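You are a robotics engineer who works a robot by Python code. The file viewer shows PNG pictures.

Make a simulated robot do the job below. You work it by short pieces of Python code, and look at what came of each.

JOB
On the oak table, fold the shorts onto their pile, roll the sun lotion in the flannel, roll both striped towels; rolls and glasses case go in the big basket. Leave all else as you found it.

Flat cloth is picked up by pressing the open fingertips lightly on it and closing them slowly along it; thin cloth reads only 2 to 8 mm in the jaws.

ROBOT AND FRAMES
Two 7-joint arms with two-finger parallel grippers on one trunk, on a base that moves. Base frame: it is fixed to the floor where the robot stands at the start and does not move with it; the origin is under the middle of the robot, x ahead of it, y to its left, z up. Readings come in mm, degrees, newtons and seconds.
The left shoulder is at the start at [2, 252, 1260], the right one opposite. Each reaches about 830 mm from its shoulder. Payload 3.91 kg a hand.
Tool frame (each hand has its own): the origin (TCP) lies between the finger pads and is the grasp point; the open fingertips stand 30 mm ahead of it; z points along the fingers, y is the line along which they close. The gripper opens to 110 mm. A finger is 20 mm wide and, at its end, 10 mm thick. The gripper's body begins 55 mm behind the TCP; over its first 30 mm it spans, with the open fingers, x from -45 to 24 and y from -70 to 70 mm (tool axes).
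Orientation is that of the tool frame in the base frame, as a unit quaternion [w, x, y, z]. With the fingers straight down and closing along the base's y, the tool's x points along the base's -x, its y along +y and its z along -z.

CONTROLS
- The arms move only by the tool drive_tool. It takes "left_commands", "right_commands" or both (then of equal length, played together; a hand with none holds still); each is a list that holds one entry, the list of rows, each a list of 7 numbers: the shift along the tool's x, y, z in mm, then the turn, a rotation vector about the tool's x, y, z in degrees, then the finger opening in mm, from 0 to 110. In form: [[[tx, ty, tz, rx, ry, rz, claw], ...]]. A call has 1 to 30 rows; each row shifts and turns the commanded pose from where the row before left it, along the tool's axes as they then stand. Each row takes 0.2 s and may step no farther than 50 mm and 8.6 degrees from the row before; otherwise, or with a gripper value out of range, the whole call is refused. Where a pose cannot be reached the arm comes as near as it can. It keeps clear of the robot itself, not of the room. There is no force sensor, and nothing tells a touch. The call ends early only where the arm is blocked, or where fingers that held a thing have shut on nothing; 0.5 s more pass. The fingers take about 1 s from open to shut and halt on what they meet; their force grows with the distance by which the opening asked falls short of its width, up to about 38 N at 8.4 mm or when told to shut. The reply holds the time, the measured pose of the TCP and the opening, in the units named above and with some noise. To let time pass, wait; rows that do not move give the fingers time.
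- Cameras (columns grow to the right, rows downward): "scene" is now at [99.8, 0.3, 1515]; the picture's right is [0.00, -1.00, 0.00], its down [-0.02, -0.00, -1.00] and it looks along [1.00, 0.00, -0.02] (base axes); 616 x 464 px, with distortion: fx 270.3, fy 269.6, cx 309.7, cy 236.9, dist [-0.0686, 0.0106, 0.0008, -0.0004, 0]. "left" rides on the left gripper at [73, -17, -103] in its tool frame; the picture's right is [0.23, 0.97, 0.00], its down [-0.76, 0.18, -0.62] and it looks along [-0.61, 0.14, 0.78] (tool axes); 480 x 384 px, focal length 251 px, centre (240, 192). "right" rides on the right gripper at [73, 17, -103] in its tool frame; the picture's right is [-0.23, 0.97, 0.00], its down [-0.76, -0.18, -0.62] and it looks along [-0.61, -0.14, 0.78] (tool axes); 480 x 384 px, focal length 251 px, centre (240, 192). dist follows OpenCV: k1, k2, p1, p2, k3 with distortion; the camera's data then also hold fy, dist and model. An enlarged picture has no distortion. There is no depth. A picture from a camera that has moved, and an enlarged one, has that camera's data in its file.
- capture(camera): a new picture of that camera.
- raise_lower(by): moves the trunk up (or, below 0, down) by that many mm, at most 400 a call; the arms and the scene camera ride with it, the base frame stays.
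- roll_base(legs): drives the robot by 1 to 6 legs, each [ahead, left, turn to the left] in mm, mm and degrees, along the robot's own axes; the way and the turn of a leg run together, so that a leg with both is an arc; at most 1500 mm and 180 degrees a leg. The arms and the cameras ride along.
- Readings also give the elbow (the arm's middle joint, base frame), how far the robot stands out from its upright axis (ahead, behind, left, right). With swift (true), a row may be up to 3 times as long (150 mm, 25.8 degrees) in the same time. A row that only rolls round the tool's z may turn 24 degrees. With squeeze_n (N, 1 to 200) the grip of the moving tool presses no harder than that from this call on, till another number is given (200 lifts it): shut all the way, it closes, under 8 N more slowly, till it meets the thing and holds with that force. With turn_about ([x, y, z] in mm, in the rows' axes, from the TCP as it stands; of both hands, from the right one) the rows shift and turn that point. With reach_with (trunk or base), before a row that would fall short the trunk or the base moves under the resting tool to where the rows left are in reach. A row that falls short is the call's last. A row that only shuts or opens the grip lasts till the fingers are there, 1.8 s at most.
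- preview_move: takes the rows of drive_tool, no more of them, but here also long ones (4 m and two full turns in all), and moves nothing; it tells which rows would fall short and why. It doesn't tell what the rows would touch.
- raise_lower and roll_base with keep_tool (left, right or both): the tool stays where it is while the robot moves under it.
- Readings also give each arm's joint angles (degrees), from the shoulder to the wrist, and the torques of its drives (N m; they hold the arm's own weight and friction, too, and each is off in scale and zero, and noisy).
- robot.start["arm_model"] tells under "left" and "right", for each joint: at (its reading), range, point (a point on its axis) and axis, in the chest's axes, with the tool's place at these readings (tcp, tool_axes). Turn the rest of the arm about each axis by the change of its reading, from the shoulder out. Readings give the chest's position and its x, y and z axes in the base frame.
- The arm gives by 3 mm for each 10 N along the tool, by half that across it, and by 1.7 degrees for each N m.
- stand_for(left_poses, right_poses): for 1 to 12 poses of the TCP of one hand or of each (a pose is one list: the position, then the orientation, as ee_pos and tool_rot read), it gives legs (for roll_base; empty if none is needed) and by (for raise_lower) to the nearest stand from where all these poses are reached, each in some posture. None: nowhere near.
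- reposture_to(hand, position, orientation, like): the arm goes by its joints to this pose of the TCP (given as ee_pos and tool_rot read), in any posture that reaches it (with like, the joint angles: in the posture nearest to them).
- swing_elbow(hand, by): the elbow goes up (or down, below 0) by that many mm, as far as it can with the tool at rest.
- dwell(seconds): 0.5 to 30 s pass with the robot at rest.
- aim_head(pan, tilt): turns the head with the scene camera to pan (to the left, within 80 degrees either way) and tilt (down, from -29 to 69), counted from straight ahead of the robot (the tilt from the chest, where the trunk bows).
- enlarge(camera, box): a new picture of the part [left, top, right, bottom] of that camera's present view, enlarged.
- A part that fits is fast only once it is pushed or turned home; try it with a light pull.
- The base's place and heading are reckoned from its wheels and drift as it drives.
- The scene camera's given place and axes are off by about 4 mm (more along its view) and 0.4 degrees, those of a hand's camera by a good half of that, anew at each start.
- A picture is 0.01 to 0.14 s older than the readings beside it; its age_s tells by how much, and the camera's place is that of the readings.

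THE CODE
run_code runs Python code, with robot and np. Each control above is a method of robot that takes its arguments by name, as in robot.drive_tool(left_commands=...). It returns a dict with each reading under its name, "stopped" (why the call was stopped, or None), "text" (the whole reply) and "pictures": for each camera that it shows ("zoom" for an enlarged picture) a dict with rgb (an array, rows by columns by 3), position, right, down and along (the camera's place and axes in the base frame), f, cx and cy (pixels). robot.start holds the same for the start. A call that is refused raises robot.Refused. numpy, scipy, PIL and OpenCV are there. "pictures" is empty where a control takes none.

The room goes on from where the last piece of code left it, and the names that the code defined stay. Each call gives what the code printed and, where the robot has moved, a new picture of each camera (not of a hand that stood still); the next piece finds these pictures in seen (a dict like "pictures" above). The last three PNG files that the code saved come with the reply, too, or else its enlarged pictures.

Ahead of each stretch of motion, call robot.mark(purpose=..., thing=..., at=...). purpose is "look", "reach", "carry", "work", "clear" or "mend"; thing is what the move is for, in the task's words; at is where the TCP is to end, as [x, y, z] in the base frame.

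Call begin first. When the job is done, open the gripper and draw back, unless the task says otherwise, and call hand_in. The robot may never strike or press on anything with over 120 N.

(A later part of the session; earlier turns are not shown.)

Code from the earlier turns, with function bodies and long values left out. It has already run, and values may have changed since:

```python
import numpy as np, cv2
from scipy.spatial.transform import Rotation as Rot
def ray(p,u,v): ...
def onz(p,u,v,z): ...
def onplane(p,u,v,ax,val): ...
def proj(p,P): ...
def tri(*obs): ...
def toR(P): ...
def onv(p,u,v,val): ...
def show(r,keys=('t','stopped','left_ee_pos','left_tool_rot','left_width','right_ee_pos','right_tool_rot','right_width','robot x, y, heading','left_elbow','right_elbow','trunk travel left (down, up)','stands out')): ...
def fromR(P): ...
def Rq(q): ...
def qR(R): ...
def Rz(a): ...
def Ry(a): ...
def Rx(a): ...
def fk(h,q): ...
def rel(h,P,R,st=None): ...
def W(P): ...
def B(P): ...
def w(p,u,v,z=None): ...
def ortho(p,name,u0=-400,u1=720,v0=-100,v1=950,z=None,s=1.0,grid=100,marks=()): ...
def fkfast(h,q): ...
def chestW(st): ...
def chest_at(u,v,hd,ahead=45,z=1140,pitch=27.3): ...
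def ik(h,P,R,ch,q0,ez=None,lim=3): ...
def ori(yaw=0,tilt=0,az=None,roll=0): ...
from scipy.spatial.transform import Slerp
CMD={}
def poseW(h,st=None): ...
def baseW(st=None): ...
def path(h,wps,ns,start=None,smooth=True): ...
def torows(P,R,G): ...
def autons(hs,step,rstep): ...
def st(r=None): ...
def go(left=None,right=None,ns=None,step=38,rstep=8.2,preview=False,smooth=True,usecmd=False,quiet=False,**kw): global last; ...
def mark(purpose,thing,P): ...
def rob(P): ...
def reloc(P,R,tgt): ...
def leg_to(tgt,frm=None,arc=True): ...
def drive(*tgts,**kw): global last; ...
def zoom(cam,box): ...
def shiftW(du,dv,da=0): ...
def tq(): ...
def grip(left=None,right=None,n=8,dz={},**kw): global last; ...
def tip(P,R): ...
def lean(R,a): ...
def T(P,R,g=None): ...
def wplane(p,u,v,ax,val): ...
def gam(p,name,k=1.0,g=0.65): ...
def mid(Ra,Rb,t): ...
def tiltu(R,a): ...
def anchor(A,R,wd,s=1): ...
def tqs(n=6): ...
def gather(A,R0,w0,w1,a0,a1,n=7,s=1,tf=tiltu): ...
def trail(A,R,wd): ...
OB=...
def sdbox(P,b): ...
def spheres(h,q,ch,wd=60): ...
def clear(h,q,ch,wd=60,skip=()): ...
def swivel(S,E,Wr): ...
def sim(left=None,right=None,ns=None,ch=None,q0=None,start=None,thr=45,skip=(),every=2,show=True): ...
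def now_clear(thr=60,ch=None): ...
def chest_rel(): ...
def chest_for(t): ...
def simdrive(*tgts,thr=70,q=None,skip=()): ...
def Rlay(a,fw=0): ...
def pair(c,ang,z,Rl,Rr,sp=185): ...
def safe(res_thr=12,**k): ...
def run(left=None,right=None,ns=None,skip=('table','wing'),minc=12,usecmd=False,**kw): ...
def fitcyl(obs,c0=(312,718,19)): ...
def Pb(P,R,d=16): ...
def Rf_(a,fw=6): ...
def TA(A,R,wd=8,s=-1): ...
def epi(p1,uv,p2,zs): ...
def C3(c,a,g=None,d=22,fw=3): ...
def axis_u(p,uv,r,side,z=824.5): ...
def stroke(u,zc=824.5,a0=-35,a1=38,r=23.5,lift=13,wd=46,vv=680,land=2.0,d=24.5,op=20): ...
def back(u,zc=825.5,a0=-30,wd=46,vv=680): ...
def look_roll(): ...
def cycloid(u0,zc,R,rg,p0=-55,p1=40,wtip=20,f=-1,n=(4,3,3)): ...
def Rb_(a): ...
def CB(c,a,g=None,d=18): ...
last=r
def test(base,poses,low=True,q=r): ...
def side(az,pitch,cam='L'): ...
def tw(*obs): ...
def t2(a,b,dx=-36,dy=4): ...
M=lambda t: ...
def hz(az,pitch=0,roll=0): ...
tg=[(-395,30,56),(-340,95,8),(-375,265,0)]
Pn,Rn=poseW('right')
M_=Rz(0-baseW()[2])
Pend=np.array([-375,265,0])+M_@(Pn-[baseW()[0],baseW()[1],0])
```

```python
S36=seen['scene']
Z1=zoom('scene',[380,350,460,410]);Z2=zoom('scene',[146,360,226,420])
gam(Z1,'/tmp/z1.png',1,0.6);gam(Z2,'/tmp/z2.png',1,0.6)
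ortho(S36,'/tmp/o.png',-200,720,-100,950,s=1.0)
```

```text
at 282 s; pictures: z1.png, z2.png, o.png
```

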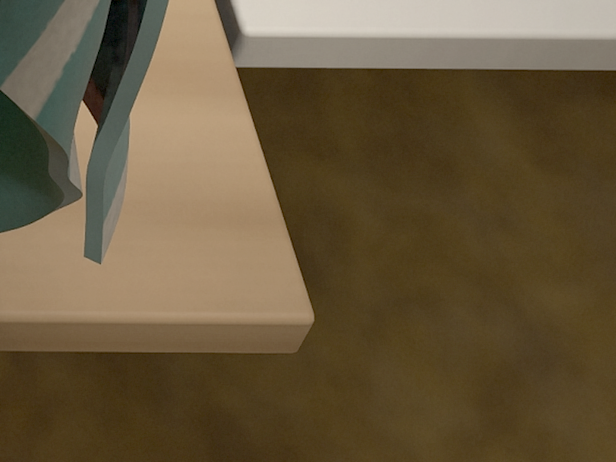

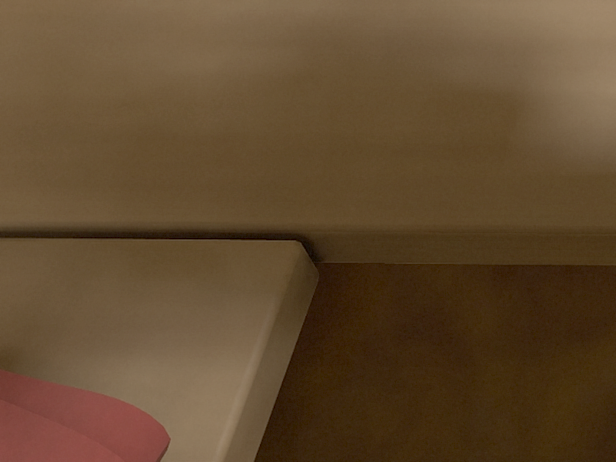

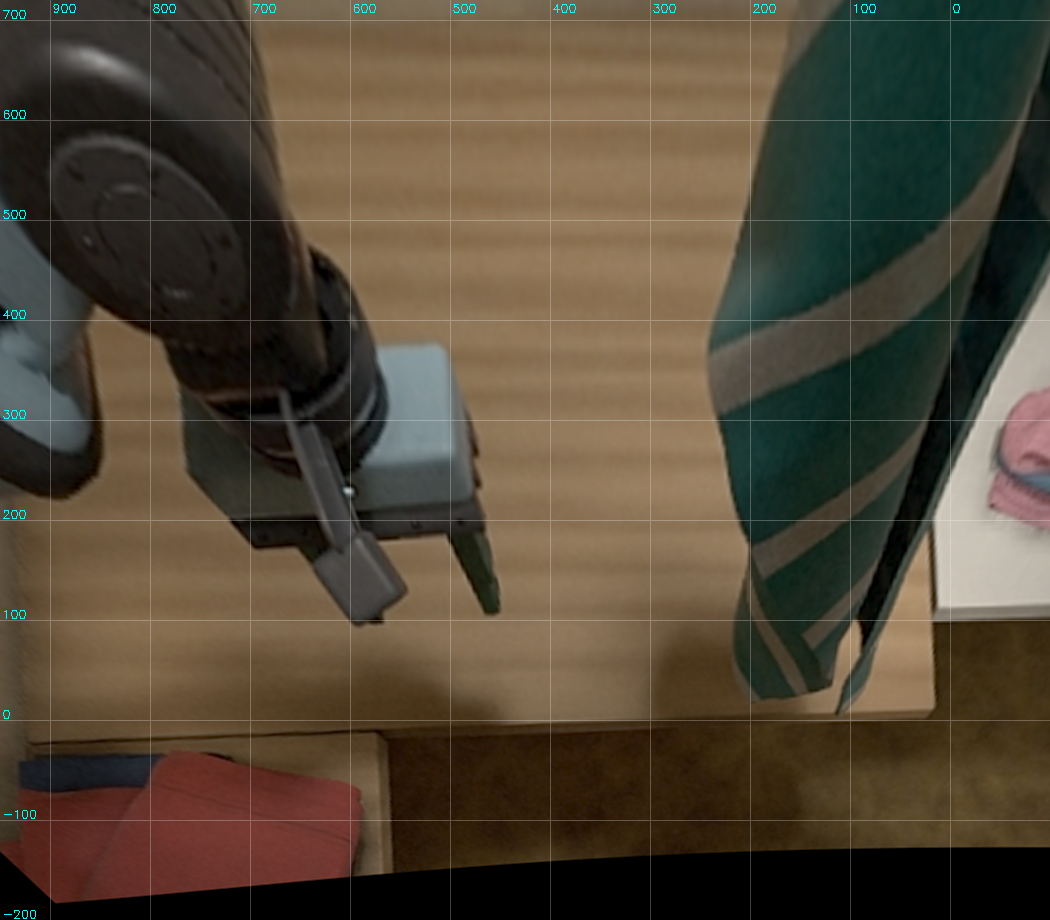

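```python
c=w(Z1,314,321);c2=w(Z2,298,230);print(c,c2)
shiftW(c[0],c[1],1.9)
for h in('left','right'): CMD[h]=poseW(h)
st()
Pn,Rn=poseW('right')
RH4=Rn@Rz(-110)
RLB=hz(-100,20)
Lw=[T([10,440,1150],Slerp([0,1],Rot.from_matrix([poseW('left')[1],RLB]))(0.5).as_matrix(),60),T([30,370,1260],RLB,60)]
Rw=[T([-20,170,1510],Rn@Rz(-55),0),T([-20,180,1510],RH4,0)]
sim(left=Lw,right=Rw,ns=[10,10],thr=90)
o=go(left=Lw,right=Rw,ns=[10,10],preview=True,usecmd=True)
```

```text
[ 11.4  15.4 801. ] [ -9.7 575.3 801. ]
 left: p[ -40.4  401.9 1085.3] z[-0.0, 0.0, -1.0] y[-0.06, 1.0, 0.0] w 59.7 elbow[-108.5  699.1 1235. ] q[91, 39, -80, 123, 89, -98, 86]
 right: p[ -30.2  159.1 1536.8] z[0.46, 0.18, -0.87] y[0.81, 0.31, 0.5] w 2.3 elbow[-180.9 -106.2 1506.2] q[147, 25, -76, 81, -67, 107, -43]
 t 278.7 base [-383.2  259.6    0.6] chest z 1262.3 stopped None
 sim left ikerr 0.0 q [86, 52, -62, 100, 143, -67, 124] elbow [-159.5  756.9 1230.9] {'wallL': (75, 'elbow', 20), 'shelf': (11, 'upper', 20), 'bracket': (55, 'elbow', 20)}
 sim right ikerr 0.0 q [141, 21, -65, 81, -74, 113, -149] elbow [-153.5  -83.6 1491.6] {}
[10, 10] every row is in reach
at 285 s; pictures: scene
```

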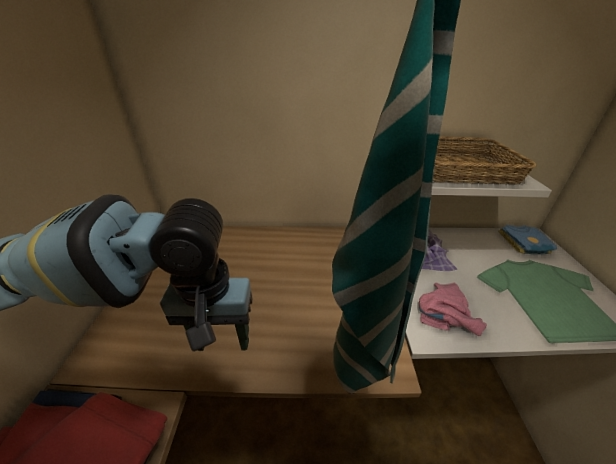

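```python
RLB=hz(-95,25)
Lw=[T([10,390,1140],Slerp([0,1],Rot.from_matrix([poseW('left')[1],RLB]))(0.5).as_matrix(),60),T([45,325,1255],RLB,60)]
Rw=[T([-18,160,1510],Rn@Rz(-55),0),T([-18,160,1510],RH4,0)]
mark('reach','second corner of the teal towel',Lw[-1][0])
r=run(left=Lw,right=Rw,ns=[10,10],minc=25)
```

```text
sim left {'shelf': (26, 'upper', 16)}
 sim right {}
[10, 10] every row is in reach
left err [ 0.5 -1.  -0.2] 0.3
right err [-0.6 -0.1 -0.4] 0.2
 left: p[  47.8  351.1 1267.5] z[-0.08, -0.9, -0.43] y[-1.0, 0.09, 0.0] w 59.7 elbow[-133.4  729.6 1232. ] q[88, 45, -62, 101, 130, -63, 136]
 right: p[ -32.5  154.6 1535.6] z[0.46, 0.18, -0.87] y[-0.62, 0.77, -0.17] w 2.3 elbow[-177.6 -108.8 1502. ] q[146, 25, -74, 82, -68, 108, -153]
 t 290.1 base [-383.2  259.7    0.6] chest z 1262.4 stopped None
at 290 s; pictures: scene, right, left
```

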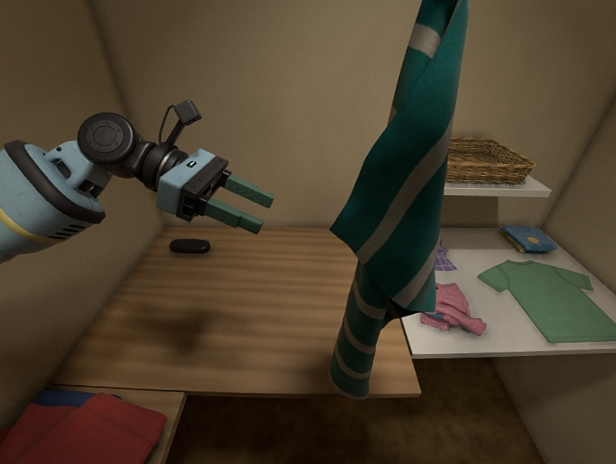

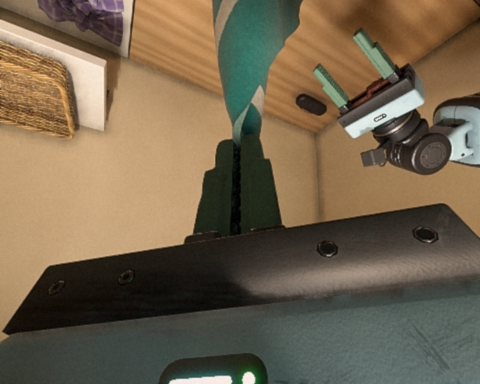

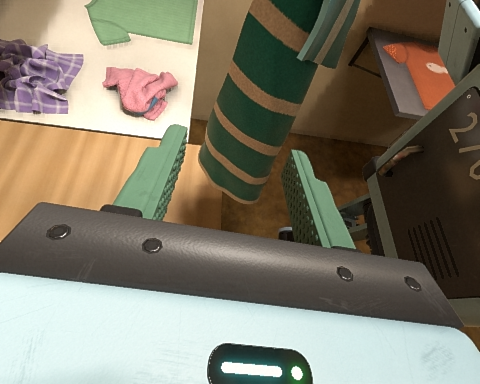

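```python
def cap(c): return robot.capture(camera=c)['pictures'][c]
S37=cap('scene');HL=cap('left');HR=cap('right')
gam(S37,'/tmp/s.png',2.0,0.6);gam(HL,'/tmp/hl.png',2.0,0.9);gam(HR,'/tmp/hr.png',2.0,0.9)
```

```text
at 291 s; pictures: s.png, hl.png, hr.png
```

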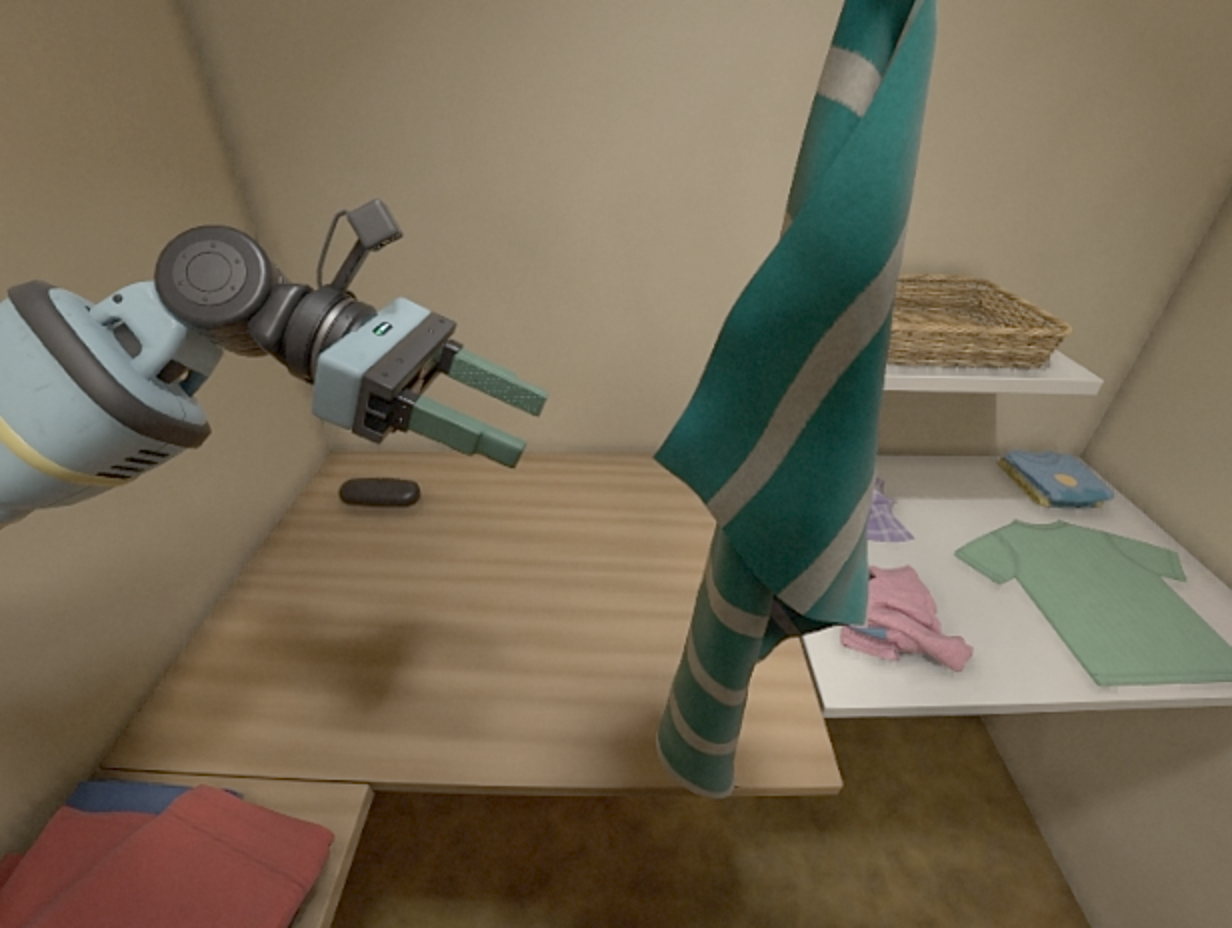

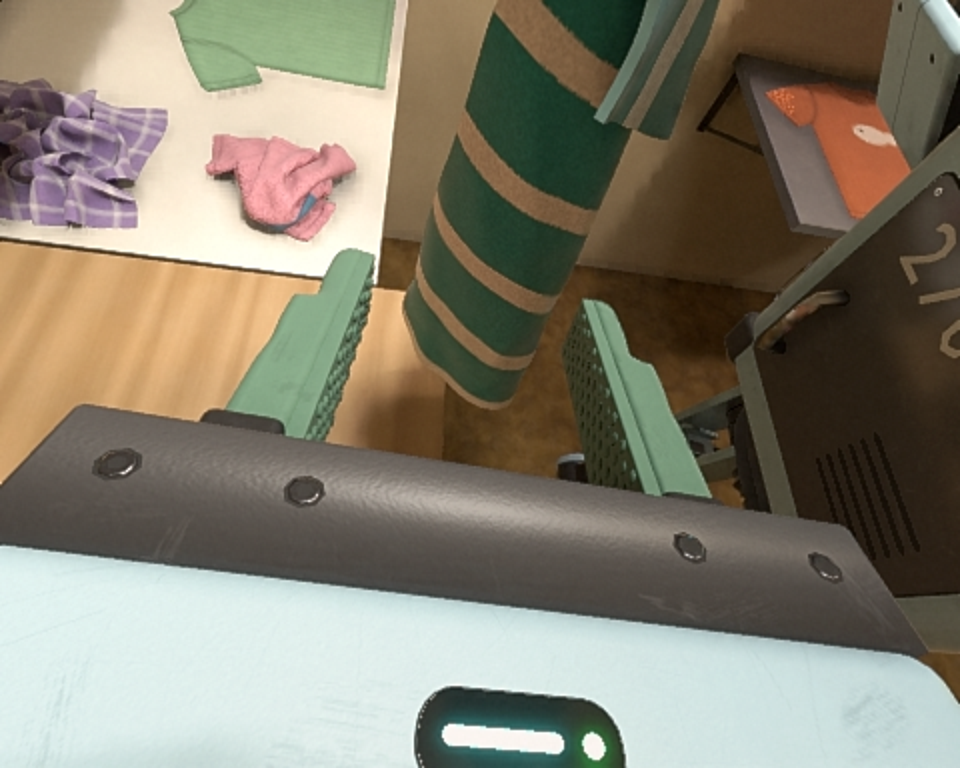

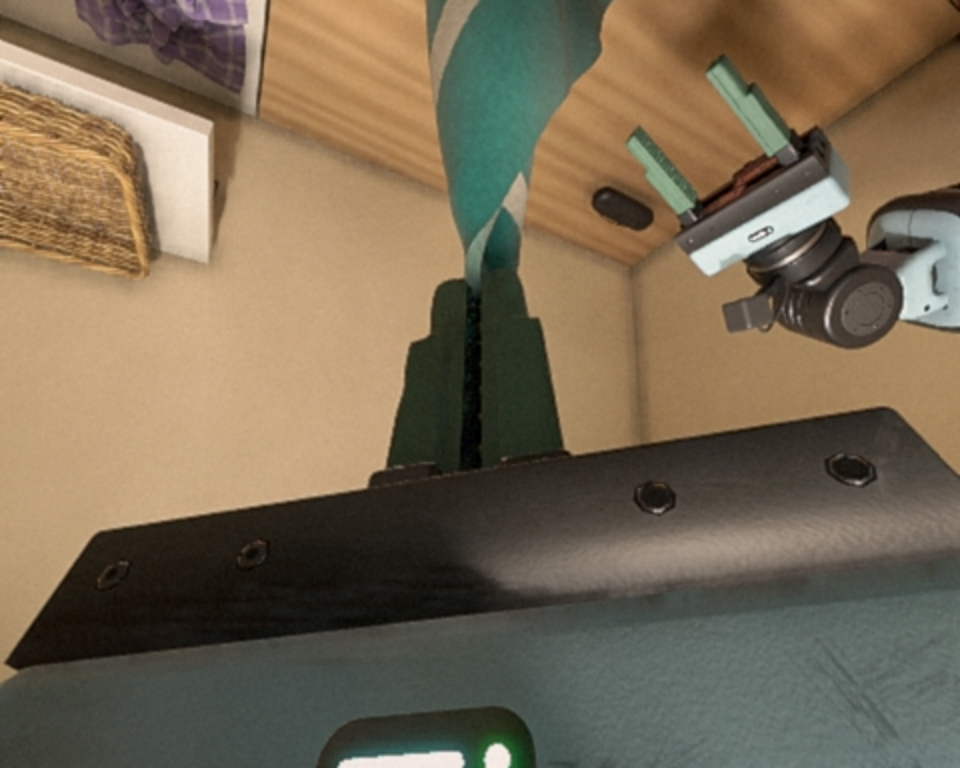

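```python
S38=cap('scene');HL=cap('left')
Zs=zoom('scene',[230,170,400,300]);Zh=zoom('left',[260,0,380,96])
gam(Zs,'/tmp/zs.png',1.5,0.6);gam(Zh,'/tmp/zh.png',1.5,0.9)
print(tw((S37,655/2,459/2),(HL,599/2,120/2)))
P,R=poseW('left')
for s in(1,-1):
    A=P+R@np.array([0,s*30,30]);print(A,proj(Zs,B(A))*1.5)
```

```text
(array([   2. ,  239.7, 1262.2]), [0.2, 0.2])
[  15.5  326.7 1254.7] [[182.9 310.7]]
[  75.3  321.4 1254.7] [[233.  195.7]]
at 294 s; pictures: zs.png, zh.png
```

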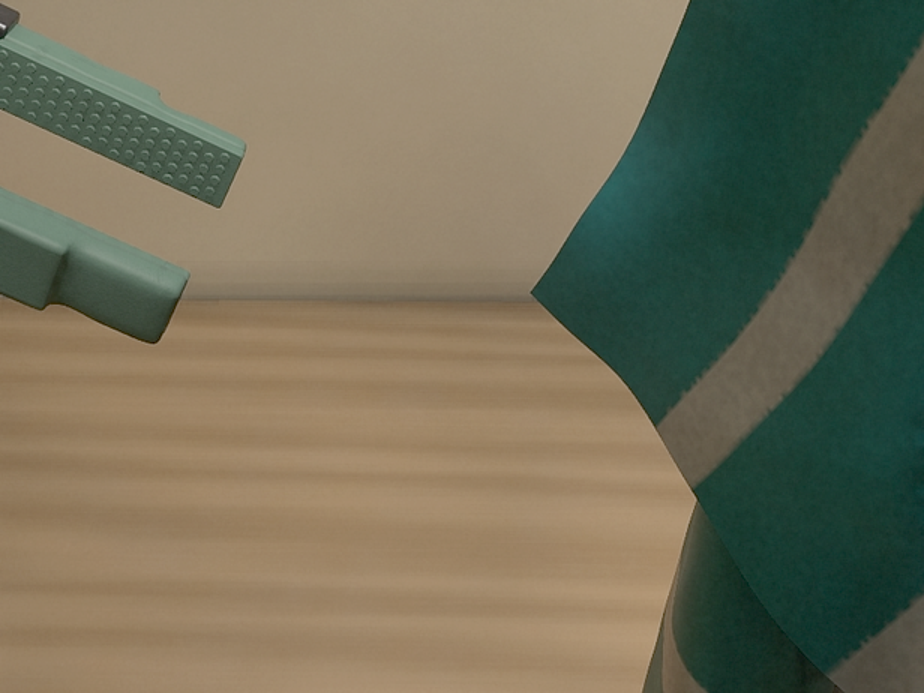

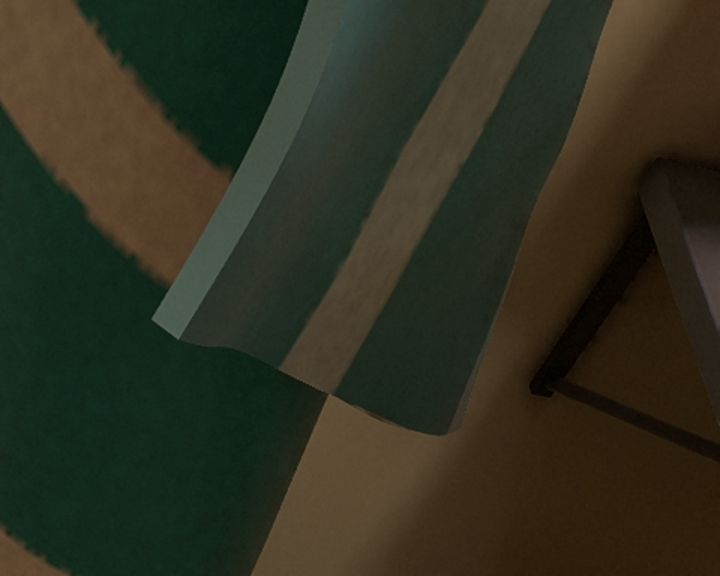

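```python
def t3(a,b): return tw((Zs,(a[0]+4)/1.5,(a[1]+12)/1.5),(Zh,b[0]/1.5,b[1]/1.5))
Bc=t3((530,293),(180,339));print(Bc)
L1=t3((657,428),(281,370));print(L1,t3((695,488),(331,394)))
cv=np.concatenate([np.linspace(a,b,25) for a,b in[((530,293),(585,208)),((585,208),(630,142)),((630,142),(690,0))]])
for b in[(235,245),(290,130),(325,50)]:
    rs=[t3(a,b) for a in cv];i=int(np.argmin([r_[1][0] for r_ in rs]));print(b,cv[i],rs[i])
```

```text
(array([   9.1,  237.3, 1261.6]), [0.1, 0.1])
(array([ -17.9,  207.1, 1240.2]), [0.3, 0.3]) (array([ -31. ,  198.9, 1232.5]), [0.3, 0.3])
(235, 245) [548.3 264.7] (array([   6. ,  233.5, 1272. ]), [0.1, 0.1])
(290, 130) [571.2 229.2] (array([   3.8,  228.7, 1283.3]), [0.0, 0.0])
(325, 50) [586.9 205.2] (array([   2.6,  225.6, 1290.6]), [0.0, 0.0])
at 294 s; pictures: none, as the robot has not moved
```

```python
RLB=hz(-113,25)
G=np.array([-7.5,214,1265.5])
Lw=[T(G+[22,50,16],RLB,44),T(G,RLB,38),T(G,RLB,0)]
mark('reach','second corner of the teal towel',Lw[-1][0])
r=run(left=Lw,ns=[4,3,3],minc=20,usecmd=True,squeeze_n=200)
```

```text
sim left {'shelf': (38, 'upper', 1)}
[4, 3, 3] every row is in reach
left err [-0.2 -0.7 -0.4] 0.1
 left: p[   3.   238.4 1277.8] z[-0.35, -0.83, -0.42] y[-0.92, 0.39, -0.0] w 2.6 elbow[ -76.3  638.8 1234. ] q[90, 27, -63, 95, 132, -68, 133]
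 right: p[ -32.5  154.4 1535.7] z[0.46, 0.18, -0.87] y[-0.62, 0.77, -0.17] w 2.3 elbow[-177.6 -108.8 1502. ] q[146, 25, -74, 82, -68, 108, -153]
 t 297.4 base [-383.2  259.7    0.6] chest z 1262.4 stopped None
at 297 s; pictures: scene, left
```

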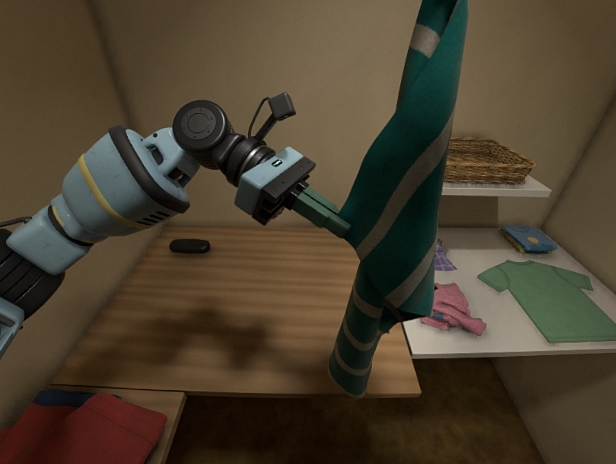

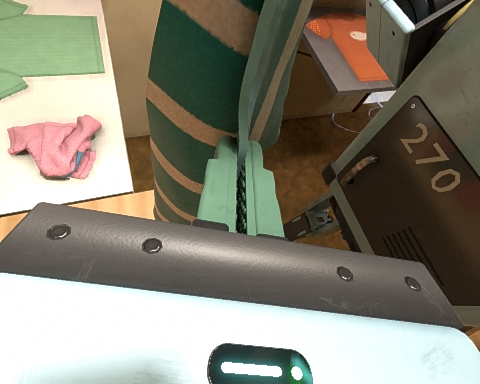

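```python
RVr=ori(-90);RVl=ori(90)
Rr1=tiltu(RVr,22);Rl1=tiltu(RVl,22)
def mid(h,R,t): return Slerp([0,1],Rot.from_matrix([CMD[h][1],R]))(t).as_matrix()
print(np.degrees(Rot.from_matrix(CMD['right'][1].T@Rr1).as_rotvec()))
Lw=[T([-20,320,1295],mid('left',Rl1,.5),0),T([-25,412,1335],Rl1,0)]
Rw=[T([-22,163,1435],mid('right',Rr1,.5),0),T([-25,168,1335],Rr1,0)]
pl=path('left',Lw,[9,9],start=CMD['left']);pr=path('right',Rw,[9,9],start=CMD['right'])
print([round(np.linalg.norm(pl[0][i]+30*pl[1][i][:,2]-pr[0][i]-30*pr[1][i][:,2])) for i in range(19)])
print([round(np.linalg.norm(pl[0][i]+pl[1][i]@[80,-17,-108]-pr[0][i]-pr[1][i]@[80,17,-108])) for i in range(19)])
sim(left=Lw,right=Rw,ns=[9,9],thr=70)
mark('work','teal striped towel',(Lw[-1][0]+Rw[-1][0])/2)
r=run(left=Lw,right=Rw,ns=[9,9],minc=20,usecmd=True)
```

```text
[ 14.8   1.4 128.6]
[251, 244, 237, 231, 226, 221, 217, 214, 212, 210, 210, 210, 212, 215, 218, 223, 229, 236, 244]
[330, 316, 302, 286, 270, 254, 237, 220, 203, 186, 169, 152, 136, 121, 108, 97, 89, 84, 84]
 sim left ikerr 0.0 q [131, 38, -76, 113, 108, -105, 168] elbow [-157.3  693.9 1423.6] {'shelf': (69, 'upper', 2)}
 sim right ikerr 0.0 q [150, 29, -98, 109, -62, 88, -12] elbow [-187.4 -127.7 1500.6] {}
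 sim left {}
 sim right {}
[9, 9] every row is in reach
left err [-0.1 -0.6  0.5] 0.1
right err [-0.2 -0.4 -0.3] 0.3
 left: p[ -36.4  411.4 1363.3] z[0.37, 0.0, -0.93] y[-0.93, -0.0, -0.37] w 2.6 elbow[-184.6  697.1 1452. ] q[140, 39, -87, 113, 112, -98, 165]
 right: p[ -36.5  167.6 1362.5] z[0.37, -0.0, -0.93] y[0.93, -0.0, 0.37] w 2.3 elbow[-184.5 -128.4 1497.9] q[149, 29, -97, 109, -63, 89, -11]
 t 302.2 base [-383.2  259.7    0.6] chest z 1262.8 stopped None
at 302 s; pictures: scene, right, left
```

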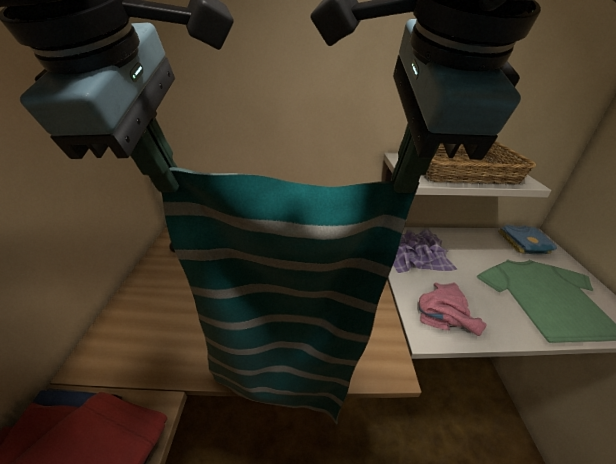

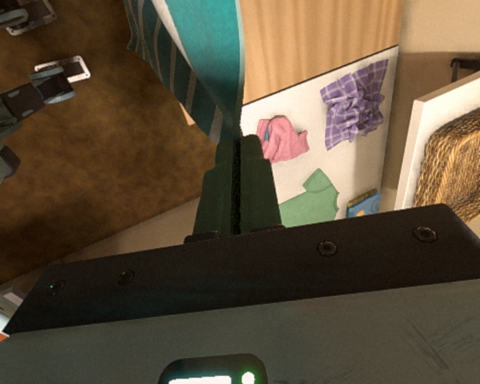

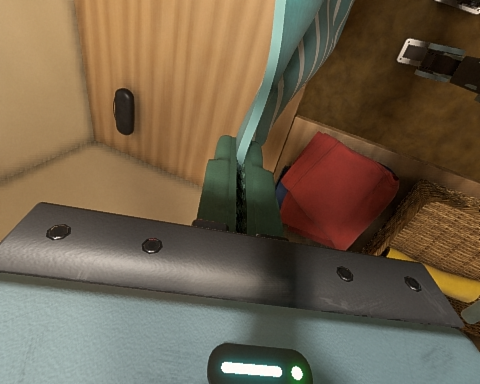

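```python
S39=cap('scene');HL=cap('left');HR=cap('right')
Zs=zoom('scene',[130,140,450,440])
gam(Zs,'/tmp/zs.png',2.0,0.55);gam(HL,'/tmp/hl.png',1.5,0.9)
```

```text
at 305 s; pictures: zs.png, hl.png
```

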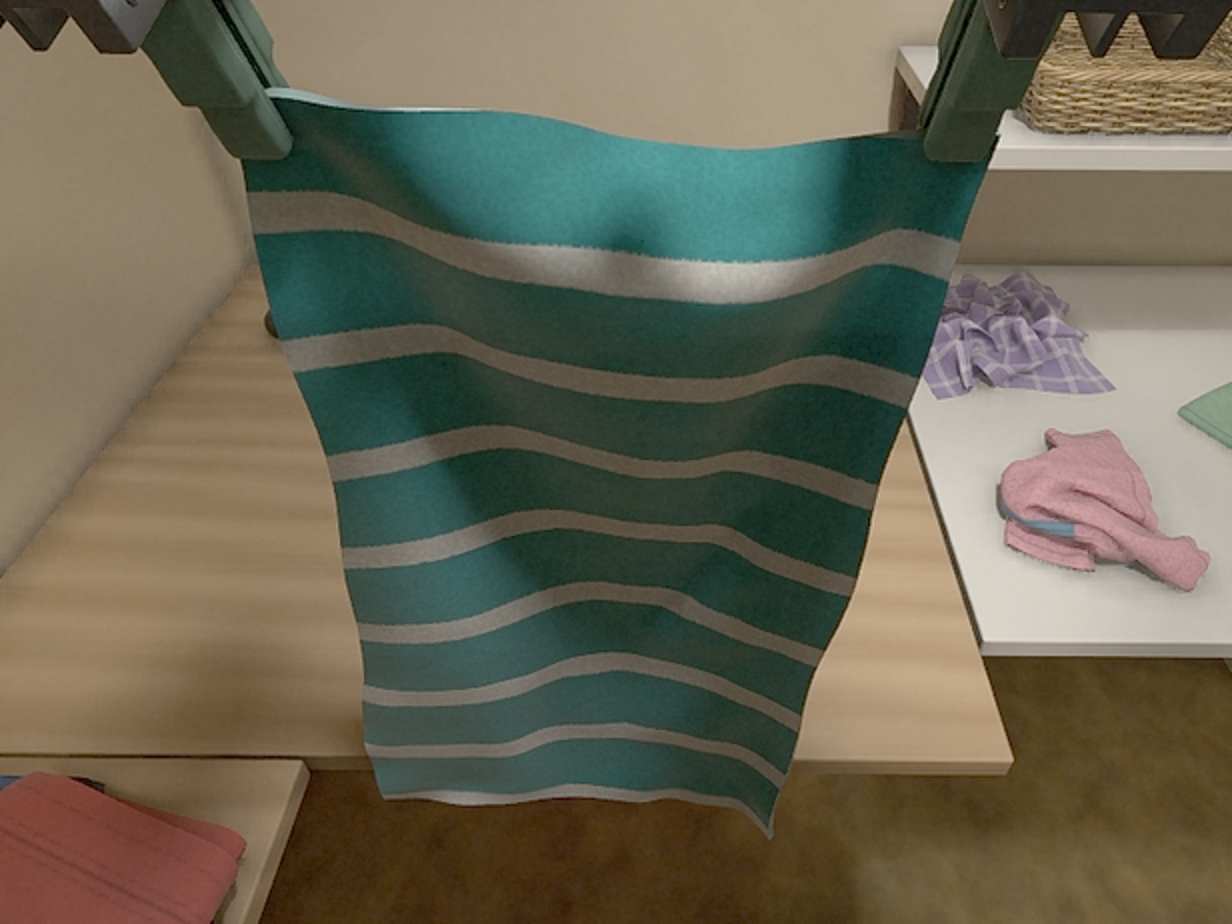

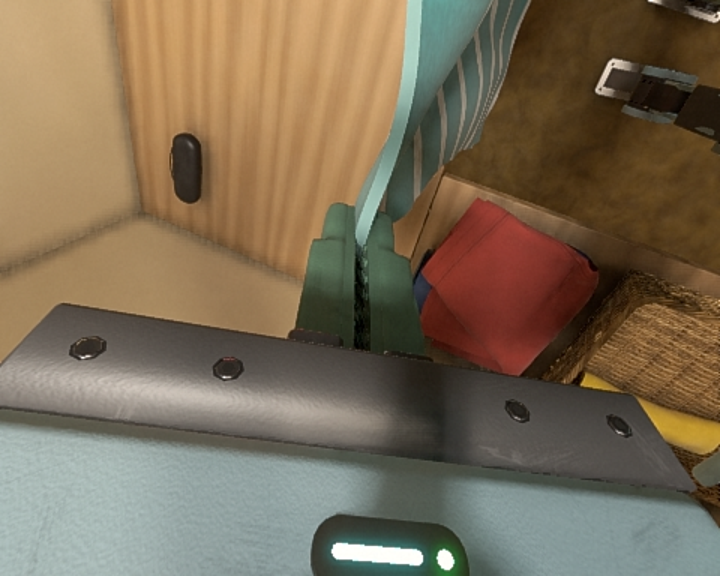

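```python
print('cam pitch',np.degrees(np.arcsin(-S39['along'][2])))
VC=292;HW=125
def two(u,z,a,g=0,hw=None,vc=None,dr=13):
    hw=HW if hw is None else hw;vc=VC if vc is None else vc
    Rl=tiltu(RVl,a);Rr=tiltu(RVr,a)
    return T([u,vc+hw,z],Rl,g),T(np.array([u,vc-hw,z])-dr*Rr[:,2],Rr,g)
def seq(lst):
    return dict(left=[x[0] for x in lst],right=[x[1] for x in lst])
wp=[two(-42,1250,18),two(-35,1150,15),two(30,1060,12),two(125,1000,12)]
sim(**seq(wp),ns=[4,4,4,4],thr=70)
mark('carry','teal striped towel',[125,VC,1030])
r=run(**seq(wp),ns=[4,4,4,4],minc=15,usecmd=True)
```

```text
cam pitch 35.901955284587494
 sim left ikerr 0.0 q [121, 23, -133, 96, 100, -51, 154] elbow [ -89.6  622.2 1372.2] {}
 sim right ikerr 0.0 q [113, 21, -118, 93, -87, 63, -19] elbow [ -65.2  -84.5 1337.1] {}
 sim left {}
 sim right {}
[4, 4, 4, 4] every row is in reach
left err [ 0.  -0.2 -0. ] 0.1
right err [-0.3  0.5 -0.7] 0.1
 left: p[ 118.8  416.8 1029.3] z[0.21, 0.0, -0.98] y[-0.98, 0.0, -0.21] w 2.6 elbow[ -88.3  636.1 1352. ] q[118, 26, -127, 96, 95, -56, 155]
 right: p[ 115.8  167.5 1041.4] z[0.21, 0.0, -0.98] y[0.98, -0.0, 0.21] w 2.3 elbow[ -64.8  -83.5 1336.9] q[113, 21, -118, 93, -87, 63, -19]
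 t 310.3 base [-383.2  259.7    0.6] chest z 1262.5 stopped None
at 310 s; pictures: scene, right, left
```

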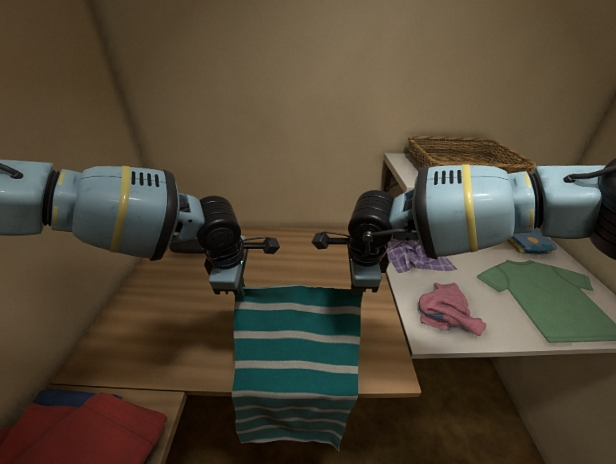

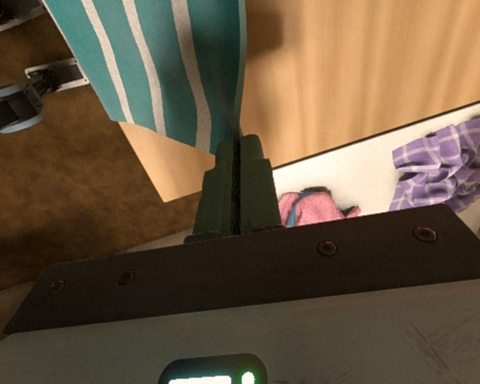

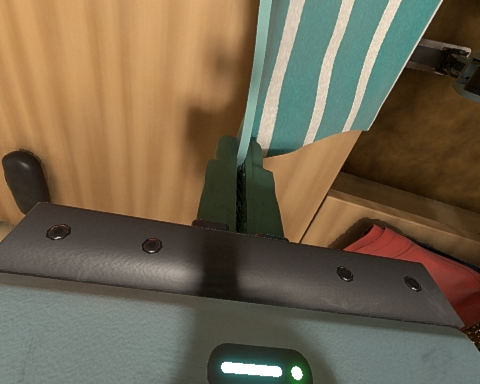

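```python
mark('carry','teal striped towel',[345,VC,915])
last=robot.raise_lower(by=-120);st()
simdrive((-160,265,0),thr=70)
```

```text
left: p[118.6 416.8 910.7] z[0.21, -0.0, -0.98] y[-0.98, 0.0, -0.21] w 2.6 elbow[ -51.   693.3 1054.8] q[100, 38, -75, 111, 68, -95, 159]
 right: p[116.6 167.2 922.5] z[0.2, 0.0, -0.98] y[0.98, 0.0, 0.2] w 2.3 elbow[  -9.3 -129.5 1113. ] q[114, 30, -90, 108, -105, 87, -11]
 t 312.4 base [-383.2  259.7    0.6] chest z 1139.0 stopped None
{('left', 'shelf'): (64, 'upper', [-383.0, 260.0, 1.0])}
at 312 s; pictures: scene, right, left
```

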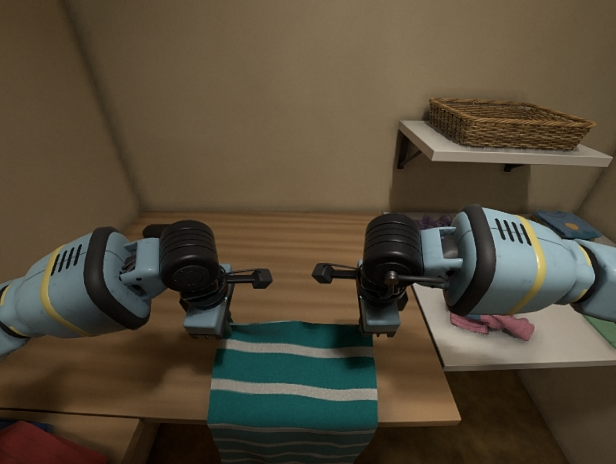

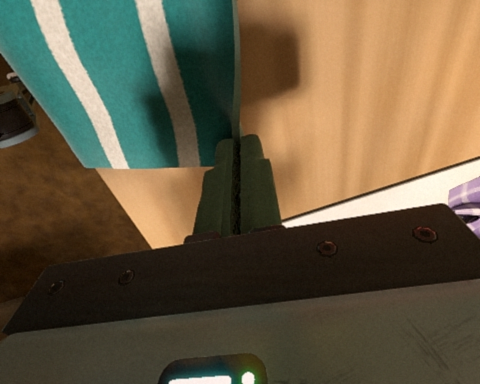

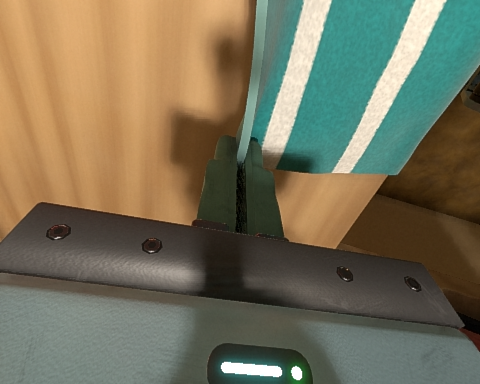

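```python
r=drive((-175,265,0))
last=robot.aim_head(pan=0,tilt=60)
for h in('left','right'): CMD[h]=poseW(h)
```

```text
legs [[208.3, 4.2, -0.6]] took 3.8
 left: p[326.7 418.4 909.1] z[0.21, -0.0, -0.98] y[-0.98, 0.01, -0.21] w 2.6 elbow[ 157.9  696.2 1054.8] q[100, 38, -75, 111, 68, -94, 159]
 right: p[322.7 168.7 920.6] z[0.21, 0.0, -0.98] y[0.98, -0.0, 0.21] w 2.3 elbow[ 194.1 -127.3 1111.8] q[114, 30, -90, 108, -105, 87, -11]
 t 316.2 base [-177.2  261.     0.4] chest z 1139.4 stopped None
at 318 s; pictures: scene, right, left
```

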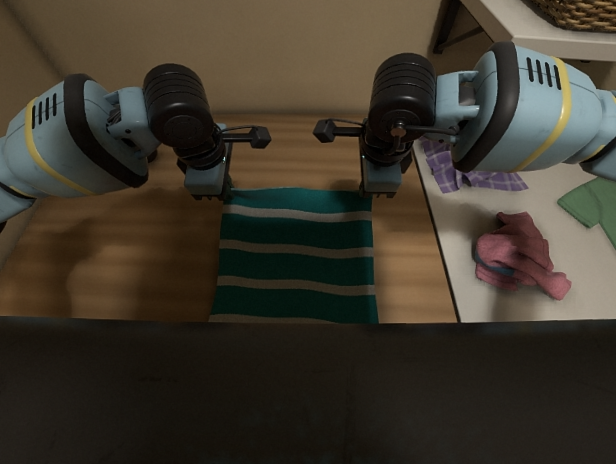

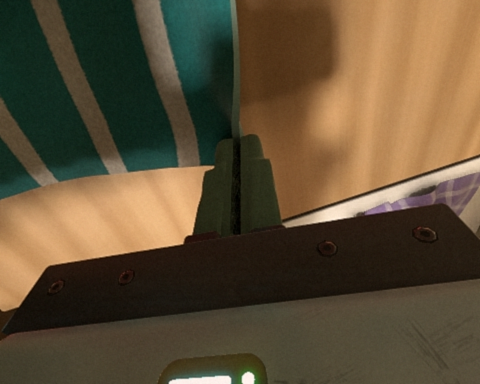

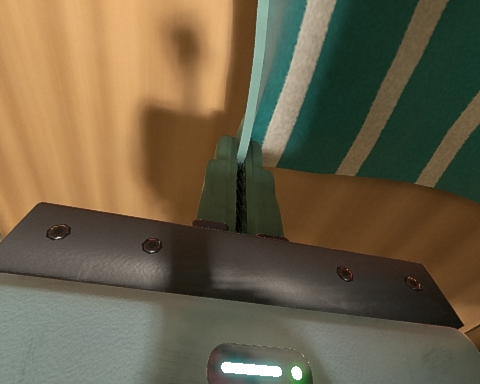

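```python
VC=293.5;HW=128
wp=[two(410,858,14),two(490,842,20),two(482,844,32),two(467,836,46),two(456,824,55)]
ns=[4,4,2,2,2]
sim(**seq(wp),ns=ns,thr=70,skip=('table',))
mark('work','teal striped towel',[432,VC,841])
r=run(**seq(wp),ns=ns,minc=15)
```

```text
sim left ikerr 0.0 q [86, 37, -82, 105, 9, -69, 170] elbow [132.1 692.3 986.6] {}
 sim right ikerr 0.0 q [108, 27, -109, 104, -163, 72, 13] elbow [ 196.  -113.  1071.4] {'wshelf': (56, 'fore', 8)}
 sim left {}
 sim right {}
[4, 4, 2, 2, 2] every row is in reach
left err [0.4 0.2 0.8] 0.2
right err [-0.2  0.5  1.1] 0.5
 left: p[431.8 421.7 842. ] z[0.82, 0.0, -0.58] y[-0.58, -0.0, -0.82] w 2.6 elbow[118.3 686.7 960.9] q[79, 36, -73, 105, 8, -70, 163]
 right: p[420.6 166.  849.8] z[0.82, 0.0, -0.57] y[0.57, -0.01, 0.82] w 2.3 elbow[ 192.4 -115.2 1062.2] q[106, 28, -106, 104, -164, 73, 11]
 t 320.8 base [-176.8  261.     0.4] chest z 1140.4 stopped None
at 321 s; pictures: scene, right, left
```

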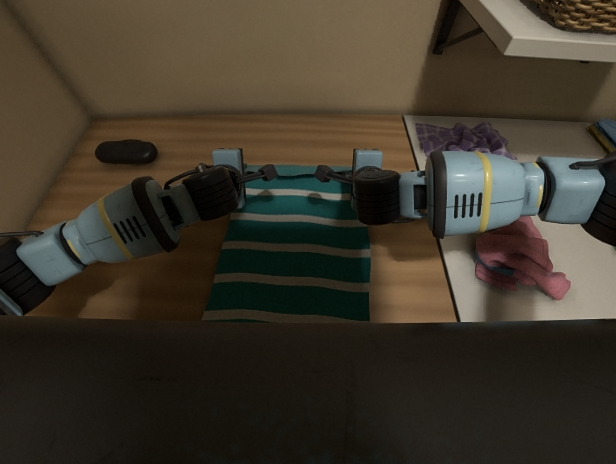

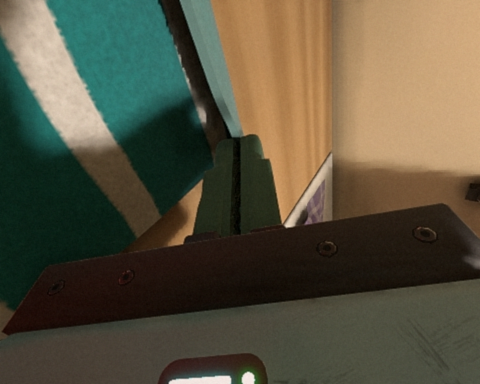

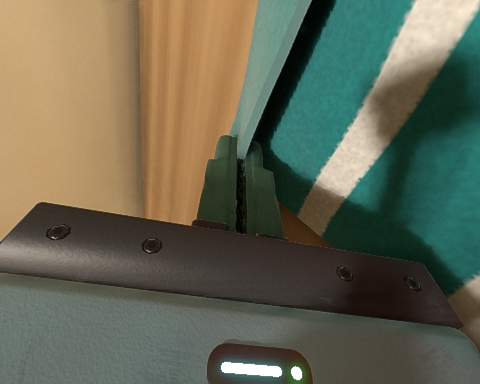

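```python
S40=seen['scene'];HL=seen['left'];HR=seen['right']
Zs=zoom('scene',[205,135,395,250]);Zr=zoom('right',[130,0,330,190]);Zl=zoom('left',[170,0,370,190])
gam(Zs,'/tmp/zs.png',2.0,0.55);gam(Zr,'/tmp/zr.png',1.6,0.7);gam(Zl,'/tmp/zl.png',1.6,0.7)
```

```text
at 321 s; pictures: zs.png, zr.png, zl.png
```

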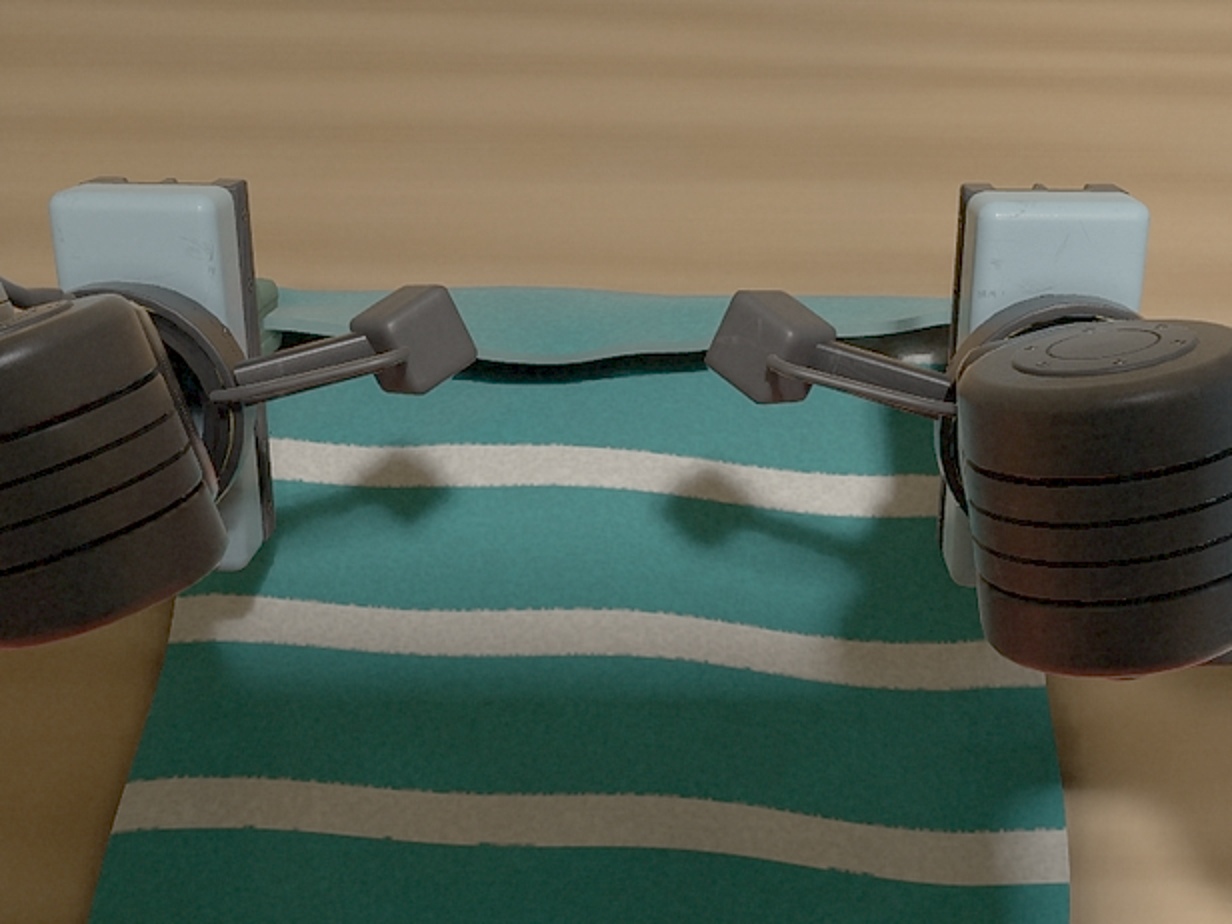

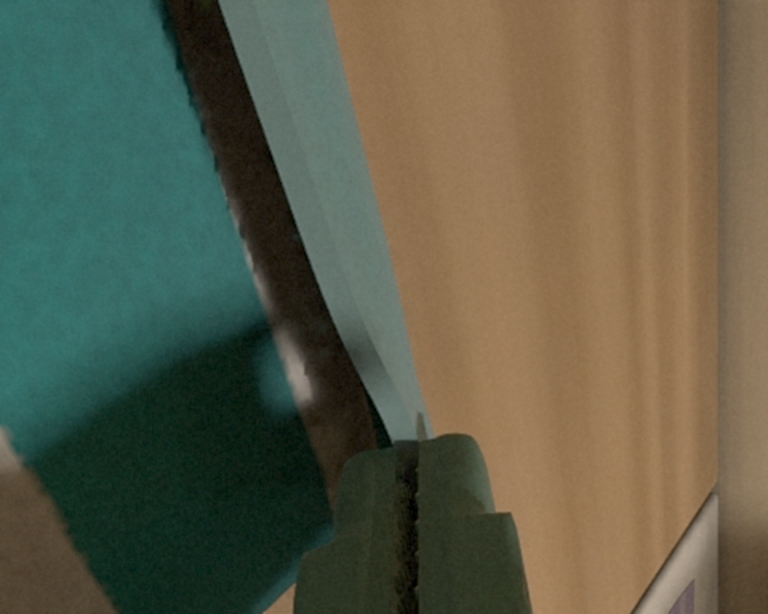

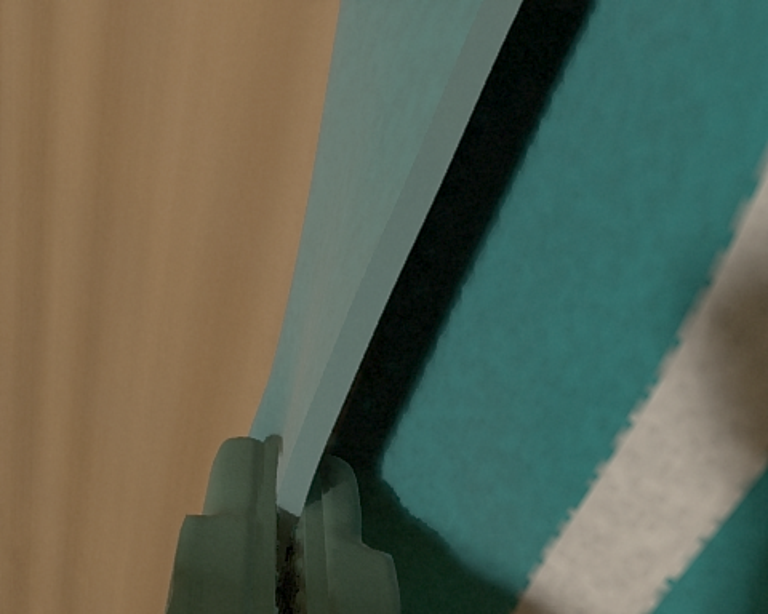

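```python
for n,(x,y,z) in dict(apexL=(300,290,815),apexM=(600,291,813),apexR=(900,297,815),edgeL=(290,326,830),edgeM=(540,364,815),edgeR=(900,331,825),s2L=(280,459,806),s2M=(560,467,806),s2R=(920,495,806),s3L=(172,620,806),s3R=(1040,664,806),s4L=(118,806,806),s4M=(560,820,806),s4R=(1066,856,806)).items():
    print(n,w(Zs,x/2,y/2,z))
print(w(Zr,270/1.6,330/1.6,806),w(Zr,170/1.6,20/1.6,806))
for nm,(x,y) in dict(bl=(385,798),br=(772,836)).items(): pass
ortho(S40,'/tmp/o.png',130,600,60,520,z=806,s=2.0,grid=50)
```

```text
apexL [479.8 408.8 815. ]
apexM [482.  296.5 813. ]
apexR [477.7 184.1 815. ]
edgeL [447.1 405.7 830. ]
edgeM [443.5 317.1 815. ]
edgeR [450.9 186.8 825. ]
s2L [406.1 409.1 806. ]
s2M [403.1 308.7 806. ]
s2R [391.2 181.1 806. ]
s3L [336.2 437.  806. ]
s3R [320.4 145.7 806. ]
s4L [264.9 443.1 806. ]
s4M [260.8 302.9 806. ]
s4R [249.2 144.6 806. ]
[446.7 195.7 806. ] [448.2 241.9 806. ]
at 321 s; pictures: o.png
```

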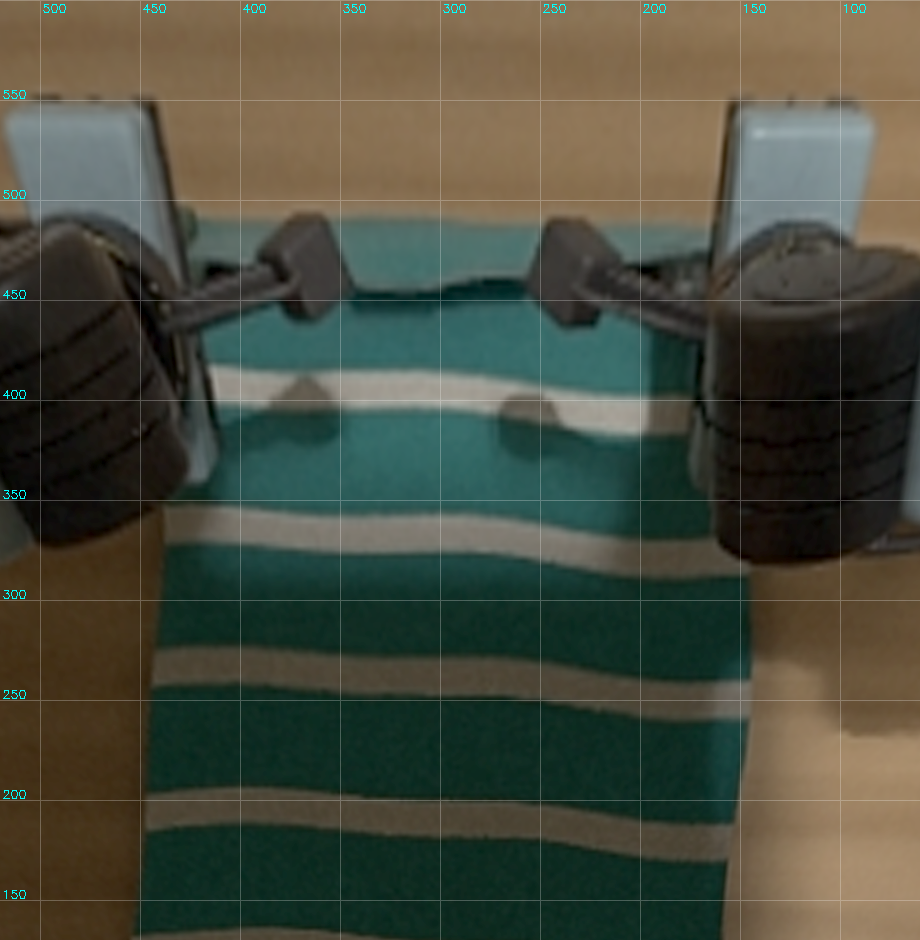

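```python
Rl=tiltu(RVl,55);Rr=tiltu(RVr,55)
pl=np.array([444,421.5,823]);pr=np.array([423,166,825])
dn=np.array([0.574,0,0.819])
Lw=[T(pl,Rl,0),T(pl+dn*6,Rl,14),T(pl+dn*6+[0,38,0],Rl,14),T(pl+[-10,45,40],tiltu(RVl,40),30)]
Rw=[T(pr,Rr,0),T(pr+dn*6,Rr,14),T(pr+dn*6+[0,-38,0],Rr,14),T(pr+[0,-42,40],tiltu(RVr,40),30)]
mark('work','teal striped towel',(Lw[0][0]+Rw[0][0])/2)
r=go(left=Lw[:1],right=Rw[:1],ns=[2],usecmd=True,quiet=True)
mark('clear','teal striped towel',(Lw[-1][0]+Rw[-1][0])/2)
r=go(left=Lw[1:],right=Rw[1:],ns=[2,3,3],usecmd=True)
Zs=zoom('scene',[205,135,395,250]);gam(Zs,'/tmp/zs.png',2.0,0.55)
```

```text
left err [ 0.   0.  -0.2] 0.2
right err [-0.4  0.1  0.6] 0.1
 left: p[414.8 466.5 885.8] z[0.64, -0.0, -0.77] y[-0.77, -0.0, -0.64] w 29.6 elbow[106.4 702.3 959.9] q[76, 38, -54, 110, 29, -83, 144]
 right: p[403.4 124.1 888.6] z[0.64, -0.0, -0.77] y[0.77, 0.0, 0.64] w 29.6 elbow[ 185.9 -145.6 1149.8] q[124, 33, -115, 110, -136, 65, 4]
 t 324.5 base [-176.8  261.     0.4] chest z 1138.6 stopped None
at 324 s; pictures: scene, right, left, zs.png
```

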